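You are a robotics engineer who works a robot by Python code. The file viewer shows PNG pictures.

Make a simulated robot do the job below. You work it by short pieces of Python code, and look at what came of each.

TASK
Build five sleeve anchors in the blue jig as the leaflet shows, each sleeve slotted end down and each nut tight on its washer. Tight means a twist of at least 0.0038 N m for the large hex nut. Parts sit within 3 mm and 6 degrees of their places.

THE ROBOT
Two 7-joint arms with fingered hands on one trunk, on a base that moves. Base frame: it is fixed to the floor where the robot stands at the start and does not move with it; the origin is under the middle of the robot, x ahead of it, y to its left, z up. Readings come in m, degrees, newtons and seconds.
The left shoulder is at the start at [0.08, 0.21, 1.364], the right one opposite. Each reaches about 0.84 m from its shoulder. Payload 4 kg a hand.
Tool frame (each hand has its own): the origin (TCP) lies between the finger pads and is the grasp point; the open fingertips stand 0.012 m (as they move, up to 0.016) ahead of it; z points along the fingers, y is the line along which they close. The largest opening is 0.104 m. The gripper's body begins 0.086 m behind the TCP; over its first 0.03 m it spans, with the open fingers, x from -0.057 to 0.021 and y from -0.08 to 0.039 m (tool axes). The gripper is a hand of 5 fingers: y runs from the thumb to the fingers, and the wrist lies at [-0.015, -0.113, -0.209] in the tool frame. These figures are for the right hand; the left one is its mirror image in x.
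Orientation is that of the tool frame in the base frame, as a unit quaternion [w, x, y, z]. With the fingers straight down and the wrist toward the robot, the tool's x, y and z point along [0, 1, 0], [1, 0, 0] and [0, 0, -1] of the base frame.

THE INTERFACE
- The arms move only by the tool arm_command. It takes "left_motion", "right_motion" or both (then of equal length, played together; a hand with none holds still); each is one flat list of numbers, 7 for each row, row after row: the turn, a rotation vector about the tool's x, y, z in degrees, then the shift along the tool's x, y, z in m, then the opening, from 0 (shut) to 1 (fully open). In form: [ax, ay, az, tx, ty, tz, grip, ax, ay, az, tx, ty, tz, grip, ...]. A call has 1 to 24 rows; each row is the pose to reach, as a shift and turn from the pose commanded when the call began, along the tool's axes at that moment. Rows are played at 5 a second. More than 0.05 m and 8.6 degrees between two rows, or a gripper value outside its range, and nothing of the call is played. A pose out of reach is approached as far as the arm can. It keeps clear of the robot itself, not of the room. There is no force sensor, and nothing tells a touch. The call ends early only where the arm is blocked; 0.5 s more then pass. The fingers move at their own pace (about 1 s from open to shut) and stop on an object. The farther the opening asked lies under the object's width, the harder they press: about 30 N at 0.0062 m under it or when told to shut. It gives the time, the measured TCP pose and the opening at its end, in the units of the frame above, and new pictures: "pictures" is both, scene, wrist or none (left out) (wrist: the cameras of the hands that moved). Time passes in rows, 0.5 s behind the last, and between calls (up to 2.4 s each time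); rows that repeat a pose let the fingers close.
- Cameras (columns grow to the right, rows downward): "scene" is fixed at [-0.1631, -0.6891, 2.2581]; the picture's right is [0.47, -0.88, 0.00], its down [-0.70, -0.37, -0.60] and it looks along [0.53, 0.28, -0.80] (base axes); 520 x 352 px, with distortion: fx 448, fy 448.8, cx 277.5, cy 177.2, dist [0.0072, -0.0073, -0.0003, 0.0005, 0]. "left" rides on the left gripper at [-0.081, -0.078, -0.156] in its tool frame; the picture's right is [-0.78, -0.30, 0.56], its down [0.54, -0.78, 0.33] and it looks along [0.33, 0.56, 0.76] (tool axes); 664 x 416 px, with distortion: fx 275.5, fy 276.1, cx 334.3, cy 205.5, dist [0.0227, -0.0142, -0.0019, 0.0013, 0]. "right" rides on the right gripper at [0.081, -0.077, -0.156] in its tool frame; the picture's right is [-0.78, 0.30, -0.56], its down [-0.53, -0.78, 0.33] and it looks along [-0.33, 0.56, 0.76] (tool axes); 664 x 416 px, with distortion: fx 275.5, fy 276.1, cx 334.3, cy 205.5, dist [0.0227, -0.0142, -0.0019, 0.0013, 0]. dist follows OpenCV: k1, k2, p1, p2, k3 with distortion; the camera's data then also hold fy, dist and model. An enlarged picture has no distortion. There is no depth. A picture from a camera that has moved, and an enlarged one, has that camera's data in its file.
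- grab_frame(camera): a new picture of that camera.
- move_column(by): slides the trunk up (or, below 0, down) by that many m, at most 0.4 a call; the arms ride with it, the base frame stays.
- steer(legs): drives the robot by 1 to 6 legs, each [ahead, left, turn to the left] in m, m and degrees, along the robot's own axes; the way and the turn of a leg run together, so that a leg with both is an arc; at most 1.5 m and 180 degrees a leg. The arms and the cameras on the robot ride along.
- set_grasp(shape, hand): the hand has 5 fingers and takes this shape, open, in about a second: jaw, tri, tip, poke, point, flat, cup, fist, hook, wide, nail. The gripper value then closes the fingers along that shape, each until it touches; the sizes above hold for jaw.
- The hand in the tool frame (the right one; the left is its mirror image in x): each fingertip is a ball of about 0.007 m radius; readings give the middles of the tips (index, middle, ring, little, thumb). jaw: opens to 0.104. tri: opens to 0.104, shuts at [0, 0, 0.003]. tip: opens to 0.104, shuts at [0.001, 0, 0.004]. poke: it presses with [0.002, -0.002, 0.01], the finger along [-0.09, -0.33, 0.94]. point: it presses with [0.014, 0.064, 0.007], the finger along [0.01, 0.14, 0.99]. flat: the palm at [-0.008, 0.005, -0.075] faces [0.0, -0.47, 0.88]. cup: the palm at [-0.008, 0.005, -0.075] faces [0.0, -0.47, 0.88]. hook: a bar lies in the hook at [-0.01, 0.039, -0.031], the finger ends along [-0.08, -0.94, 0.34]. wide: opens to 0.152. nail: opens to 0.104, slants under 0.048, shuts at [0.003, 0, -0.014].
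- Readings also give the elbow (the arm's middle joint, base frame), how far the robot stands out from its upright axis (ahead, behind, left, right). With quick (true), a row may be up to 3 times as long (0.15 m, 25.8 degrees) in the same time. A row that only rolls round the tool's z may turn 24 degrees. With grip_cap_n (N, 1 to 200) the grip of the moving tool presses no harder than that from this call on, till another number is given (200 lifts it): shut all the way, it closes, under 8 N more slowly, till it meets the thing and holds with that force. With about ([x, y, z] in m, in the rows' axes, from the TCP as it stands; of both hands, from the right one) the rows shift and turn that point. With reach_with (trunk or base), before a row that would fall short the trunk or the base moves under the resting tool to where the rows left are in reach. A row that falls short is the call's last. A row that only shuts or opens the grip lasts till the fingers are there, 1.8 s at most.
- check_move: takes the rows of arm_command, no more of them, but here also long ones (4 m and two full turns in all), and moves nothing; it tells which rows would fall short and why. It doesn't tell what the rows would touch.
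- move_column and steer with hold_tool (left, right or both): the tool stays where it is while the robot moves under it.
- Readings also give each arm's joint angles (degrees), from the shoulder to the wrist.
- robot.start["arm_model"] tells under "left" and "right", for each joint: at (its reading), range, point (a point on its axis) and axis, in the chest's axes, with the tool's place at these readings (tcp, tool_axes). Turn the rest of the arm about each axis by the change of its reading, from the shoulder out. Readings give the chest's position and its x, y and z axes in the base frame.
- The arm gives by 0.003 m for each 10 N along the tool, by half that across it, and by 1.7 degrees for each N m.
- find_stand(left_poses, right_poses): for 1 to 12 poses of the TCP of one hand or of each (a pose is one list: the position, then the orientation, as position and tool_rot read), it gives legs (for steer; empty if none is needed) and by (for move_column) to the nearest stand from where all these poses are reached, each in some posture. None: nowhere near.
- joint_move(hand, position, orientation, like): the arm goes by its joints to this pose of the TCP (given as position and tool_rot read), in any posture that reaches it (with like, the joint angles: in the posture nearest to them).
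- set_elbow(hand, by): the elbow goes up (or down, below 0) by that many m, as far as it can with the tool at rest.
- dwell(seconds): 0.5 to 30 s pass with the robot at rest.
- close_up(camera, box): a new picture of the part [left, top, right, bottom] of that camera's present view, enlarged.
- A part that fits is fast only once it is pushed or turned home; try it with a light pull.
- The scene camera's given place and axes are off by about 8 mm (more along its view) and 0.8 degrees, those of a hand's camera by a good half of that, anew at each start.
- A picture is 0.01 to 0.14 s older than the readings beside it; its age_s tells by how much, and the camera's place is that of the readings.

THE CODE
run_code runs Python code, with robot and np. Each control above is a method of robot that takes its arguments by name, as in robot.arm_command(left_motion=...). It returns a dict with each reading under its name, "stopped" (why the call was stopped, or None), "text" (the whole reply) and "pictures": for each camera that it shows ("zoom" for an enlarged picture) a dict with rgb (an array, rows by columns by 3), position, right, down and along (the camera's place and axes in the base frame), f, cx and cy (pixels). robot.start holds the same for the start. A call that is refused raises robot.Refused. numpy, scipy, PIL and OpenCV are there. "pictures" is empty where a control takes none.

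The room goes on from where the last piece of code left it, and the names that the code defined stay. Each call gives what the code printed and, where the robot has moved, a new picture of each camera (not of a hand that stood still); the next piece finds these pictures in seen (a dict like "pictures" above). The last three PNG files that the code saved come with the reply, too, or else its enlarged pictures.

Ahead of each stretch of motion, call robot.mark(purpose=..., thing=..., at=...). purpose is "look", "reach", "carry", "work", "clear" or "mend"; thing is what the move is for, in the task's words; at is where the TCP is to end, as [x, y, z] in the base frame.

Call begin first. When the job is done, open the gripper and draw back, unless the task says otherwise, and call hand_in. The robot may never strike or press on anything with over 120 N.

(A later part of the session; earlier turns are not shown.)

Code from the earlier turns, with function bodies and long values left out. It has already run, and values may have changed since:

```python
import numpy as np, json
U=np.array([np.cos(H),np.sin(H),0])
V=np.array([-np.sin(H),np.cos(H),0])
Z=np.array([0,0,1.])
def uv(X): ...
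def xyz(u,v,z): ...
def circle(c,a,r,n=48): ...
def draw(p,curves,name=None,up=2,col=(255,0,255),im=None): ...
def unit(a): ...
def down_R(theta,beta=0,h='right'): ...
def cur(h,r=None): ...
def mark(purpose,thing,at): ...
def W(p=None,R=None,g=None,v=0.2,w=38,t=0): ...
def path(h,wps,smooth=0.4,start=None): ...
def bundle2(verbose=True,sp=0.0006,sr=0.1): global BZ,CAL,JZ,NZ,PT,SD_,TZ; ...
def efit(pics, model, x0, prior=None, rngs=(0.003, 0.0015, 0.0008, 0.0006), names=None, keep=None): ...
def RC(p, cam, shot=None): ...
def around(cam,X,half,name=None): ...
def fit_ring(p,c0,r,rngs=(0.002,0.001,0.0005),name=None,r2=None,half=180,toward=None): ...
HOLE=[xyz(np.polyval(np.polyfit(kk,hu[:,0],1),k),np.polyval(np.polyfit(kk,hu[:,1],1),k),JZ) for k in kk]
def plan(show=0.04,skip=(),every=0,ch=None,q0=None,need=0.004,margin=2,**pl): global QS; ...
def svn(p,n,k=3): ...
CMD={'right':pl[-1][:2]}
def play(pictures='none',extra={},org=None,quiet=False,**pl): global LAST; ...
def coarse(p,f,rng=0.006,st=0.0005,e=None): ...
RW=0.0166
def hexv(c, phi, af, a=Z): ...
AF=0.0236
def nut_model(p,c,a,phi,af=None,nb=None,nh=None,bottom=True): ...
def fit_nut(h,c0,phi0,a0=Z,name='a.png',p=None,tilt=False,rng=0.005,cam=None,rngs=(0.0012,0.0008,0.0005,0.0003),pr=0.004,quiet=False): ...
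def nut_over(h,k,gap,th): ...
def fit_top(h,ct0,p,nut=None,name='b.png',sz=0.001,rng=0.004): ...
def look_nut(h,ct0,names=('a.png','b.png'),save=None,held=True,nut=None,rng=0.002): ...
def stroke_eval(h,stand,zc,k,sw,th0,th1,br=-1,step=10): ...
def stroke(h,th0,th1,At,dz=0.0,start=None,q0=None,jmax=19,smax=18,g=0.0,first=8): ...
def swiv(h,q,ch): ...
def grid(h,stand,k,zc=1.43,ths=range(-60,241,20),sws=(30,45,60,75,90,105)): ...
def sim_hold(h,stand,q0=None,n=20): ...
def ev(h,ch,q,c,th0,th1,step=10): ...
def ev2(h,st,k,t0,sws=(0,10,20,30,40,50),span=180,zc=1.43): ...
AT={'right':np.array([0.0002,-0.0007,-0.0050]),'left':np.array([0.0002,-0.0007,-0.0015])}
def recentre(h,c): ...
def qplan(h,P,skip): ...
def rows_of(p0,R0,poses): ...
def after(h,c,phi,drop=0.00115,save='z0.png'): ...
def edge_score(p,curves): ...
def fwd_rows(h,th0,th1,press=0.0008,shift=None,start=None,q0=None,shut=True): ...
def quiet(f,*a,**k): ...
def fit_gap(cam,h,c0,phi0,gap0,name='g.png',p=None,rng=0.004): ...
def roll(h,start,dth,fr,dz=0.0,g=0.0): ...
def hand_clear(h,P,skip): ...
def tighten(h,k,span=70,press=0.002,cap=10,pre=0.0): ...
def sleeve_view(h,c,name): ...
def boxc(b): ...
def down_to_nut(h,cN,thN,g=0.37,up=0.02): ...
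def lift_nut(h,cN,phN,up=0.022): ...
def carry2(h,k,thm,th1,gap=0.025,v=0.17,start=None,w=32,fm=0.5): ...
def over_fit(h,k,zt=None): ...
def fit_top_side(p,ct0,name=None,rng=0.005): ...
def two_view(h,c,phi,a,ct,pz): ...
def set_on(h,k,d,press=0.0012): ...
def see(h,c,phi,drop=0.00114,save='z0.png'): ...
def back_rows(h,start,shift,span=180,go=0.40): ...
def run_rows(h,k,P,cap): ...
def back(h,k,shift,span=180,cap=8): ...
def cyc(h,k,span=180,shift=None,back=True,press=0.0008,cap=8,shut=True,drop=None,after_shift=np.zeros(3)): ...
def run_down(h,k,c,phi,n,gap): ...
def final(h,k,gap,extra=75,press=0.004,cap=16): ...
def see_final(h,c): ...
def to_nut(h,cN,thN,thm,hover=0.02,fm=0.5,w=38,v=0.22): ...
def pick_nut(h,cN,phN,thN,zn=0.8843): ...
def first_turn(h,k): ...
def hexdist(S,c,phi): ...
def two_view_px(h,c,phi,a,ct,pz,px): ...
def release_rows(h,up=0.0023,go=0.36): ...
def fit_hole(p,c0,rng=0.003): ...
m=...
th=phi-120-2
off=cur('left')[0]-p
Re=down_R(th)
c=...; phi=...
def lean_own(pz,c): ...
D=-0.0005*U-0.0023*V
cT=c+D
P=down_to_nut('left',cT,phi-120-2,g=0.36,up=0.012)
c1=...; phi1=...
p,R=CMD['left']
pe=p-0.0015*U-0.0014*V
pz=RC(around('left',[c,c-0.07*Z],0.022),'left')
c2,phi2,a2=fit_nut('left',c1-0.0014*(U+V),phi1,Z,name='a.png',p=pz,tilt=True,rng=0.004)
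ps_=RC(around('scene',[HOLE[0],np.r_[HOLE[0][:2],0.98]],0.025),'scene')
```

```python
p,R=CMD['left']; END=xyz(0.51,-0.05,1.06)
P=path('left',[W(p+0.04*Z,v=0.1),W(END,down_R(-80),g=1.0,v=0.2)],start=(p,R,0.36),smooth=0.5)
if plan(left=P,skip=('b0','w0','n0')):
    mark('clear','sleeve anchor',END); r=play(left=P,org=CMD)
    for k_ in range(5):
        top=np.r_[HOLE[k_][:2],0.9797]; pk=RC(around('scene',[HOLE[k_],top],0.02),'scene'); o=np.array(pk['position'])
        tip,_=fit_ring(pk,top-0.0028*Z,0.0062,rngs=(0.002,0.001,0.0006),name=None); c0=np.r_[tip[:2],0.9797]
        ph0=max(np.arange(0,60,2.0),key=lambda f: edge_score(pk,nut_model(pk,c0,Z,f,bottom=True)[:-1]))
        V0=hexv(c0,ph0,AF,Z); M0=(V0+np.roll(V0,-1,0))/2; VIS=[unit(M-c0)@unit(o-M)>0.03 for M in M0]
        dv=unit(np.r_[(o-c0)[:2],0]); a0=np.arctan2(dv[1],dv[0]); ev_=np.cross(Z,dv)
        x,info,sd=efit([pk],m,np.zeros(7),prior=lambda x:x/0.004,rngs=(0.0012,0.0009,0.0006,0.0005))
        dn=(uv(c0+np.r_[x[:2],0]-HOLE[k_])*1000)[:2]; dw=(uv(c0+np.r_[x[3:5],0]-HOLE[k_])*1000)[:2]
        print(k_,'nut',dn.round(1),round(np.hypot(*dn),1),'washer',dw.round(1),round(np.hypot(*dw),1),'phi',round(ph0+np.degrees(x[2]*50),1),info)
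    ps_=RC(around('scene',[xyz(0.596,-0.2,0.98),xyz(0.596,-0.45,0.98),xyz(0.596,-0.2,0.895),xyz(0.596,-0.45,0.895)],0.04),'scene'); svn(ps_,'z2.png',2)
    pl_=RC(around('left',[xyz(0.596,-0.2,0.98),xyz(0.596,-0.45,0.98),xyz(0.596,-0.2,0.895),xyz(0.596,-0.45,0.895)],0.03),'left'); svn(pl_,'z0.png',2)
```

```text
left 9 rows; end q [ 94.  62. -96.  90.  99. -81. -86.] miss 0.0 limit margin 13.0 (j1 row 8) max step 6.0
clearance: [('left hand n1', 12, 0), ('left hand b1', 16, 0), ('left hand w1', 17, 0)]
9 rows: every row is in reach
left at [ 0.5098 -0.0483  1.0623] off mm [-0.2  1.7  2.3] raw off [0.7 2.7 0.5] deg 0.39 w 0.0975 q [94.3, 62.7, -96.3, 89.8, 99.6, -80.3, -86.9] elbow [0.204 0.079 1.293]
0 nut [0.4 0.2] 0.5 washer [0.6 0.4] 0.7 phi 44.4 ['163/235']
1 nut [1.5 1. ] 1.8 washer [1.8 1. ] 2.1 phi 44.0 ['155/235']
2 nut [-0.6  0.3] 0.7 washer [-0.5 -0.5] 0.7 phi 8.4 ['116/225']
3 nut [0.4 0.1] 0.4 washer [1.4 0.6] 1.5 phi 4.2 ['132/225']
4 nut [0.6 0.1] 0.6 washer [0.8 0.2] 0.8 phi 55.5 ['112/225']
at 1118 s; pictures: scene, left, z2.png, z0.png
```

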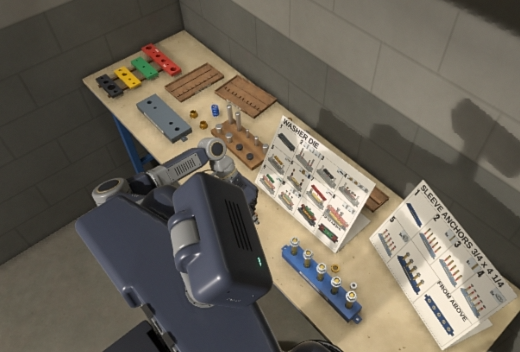

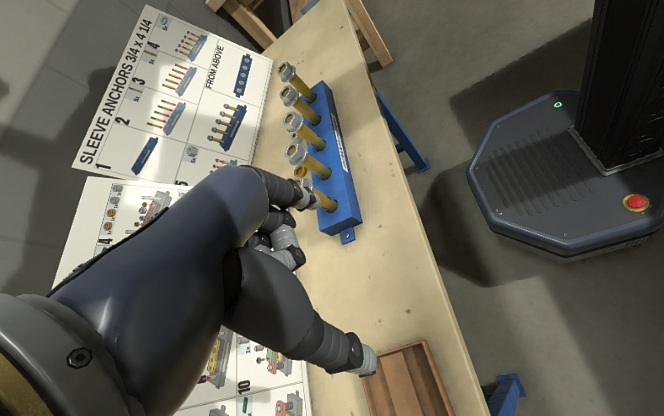

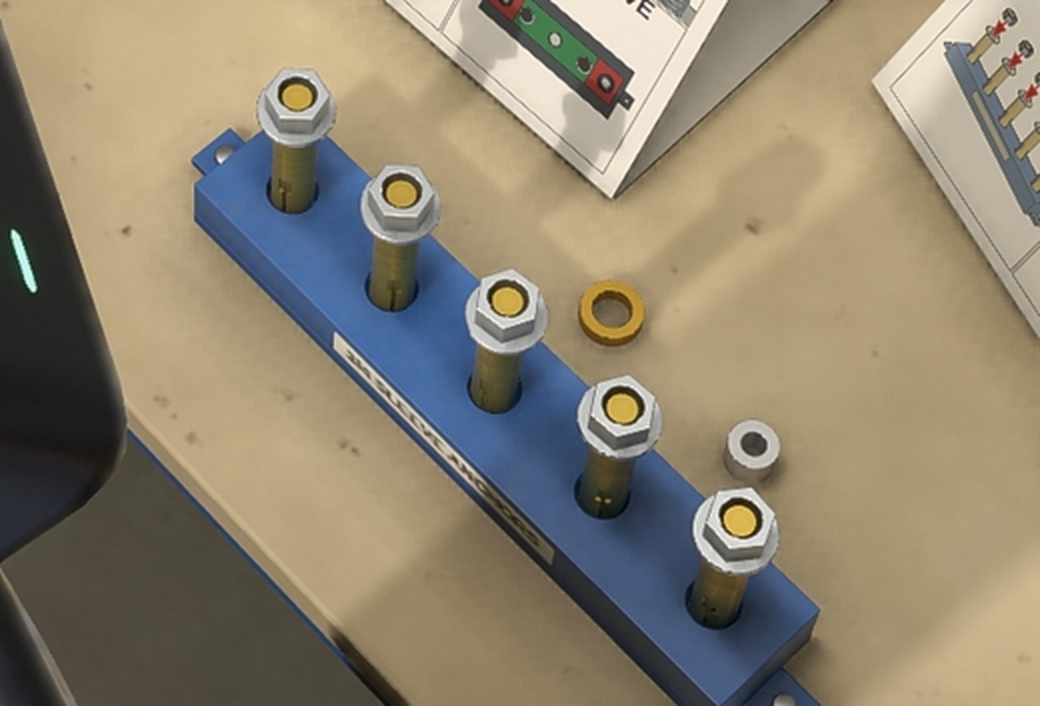

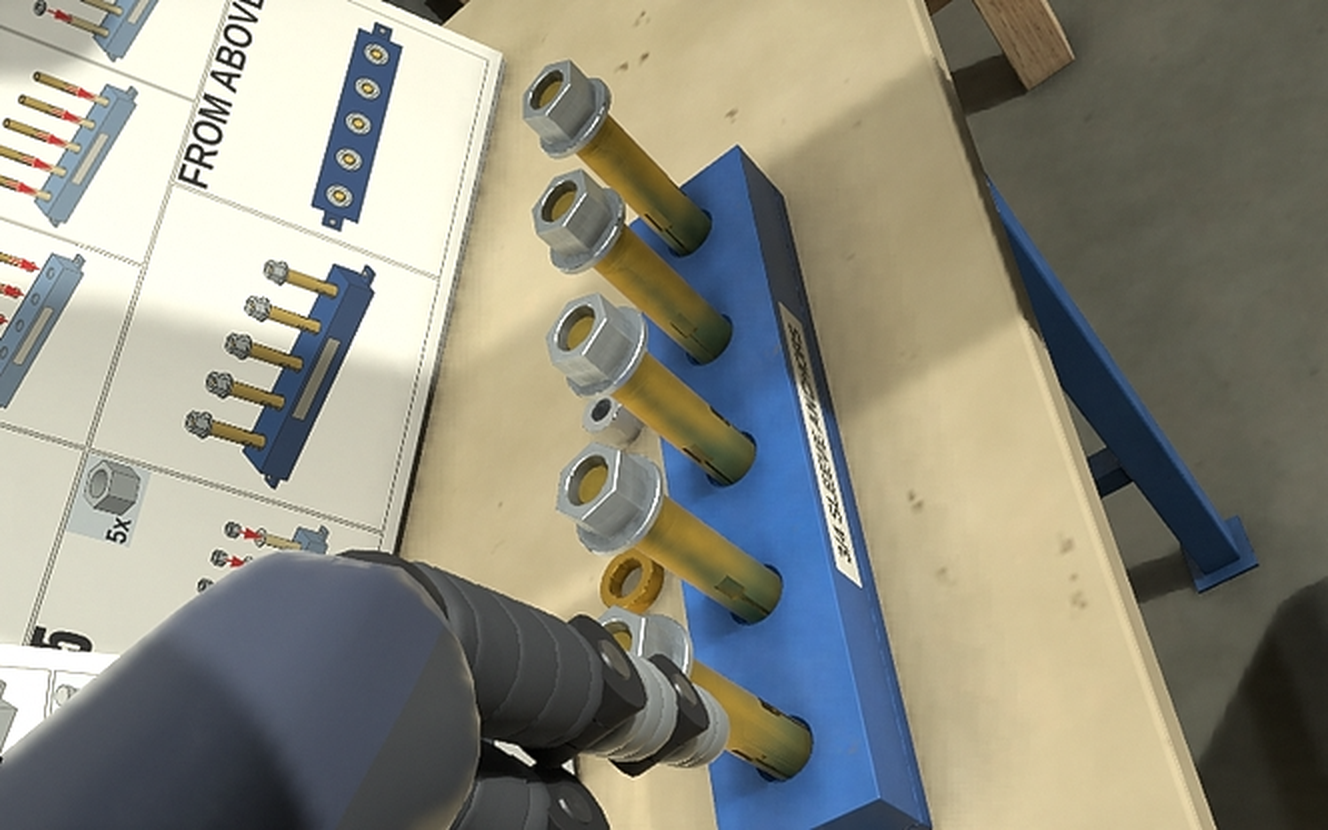

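```python
from PIL import Image
r = robot.grab_frame(camera="scene")
p = r["pictures"]["scene"]
im = Image.fromarray(np.asarray(p["rgb"]).astype("uint8")).resize((1040,704), Image.LANCZOS)
im.save("final_scene.png")
print(r["text"][:1500])
```

```text
taken
at 1118 s; pictures: final_scene.png
```

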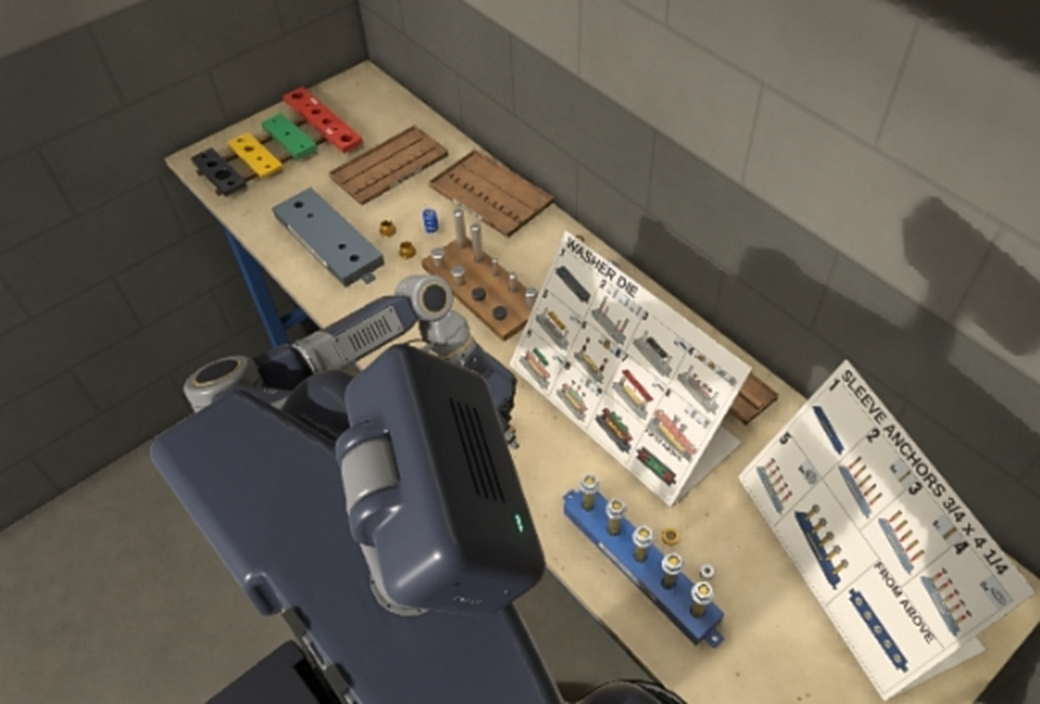

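Request:
hand_in()

```text
Handed in.
```

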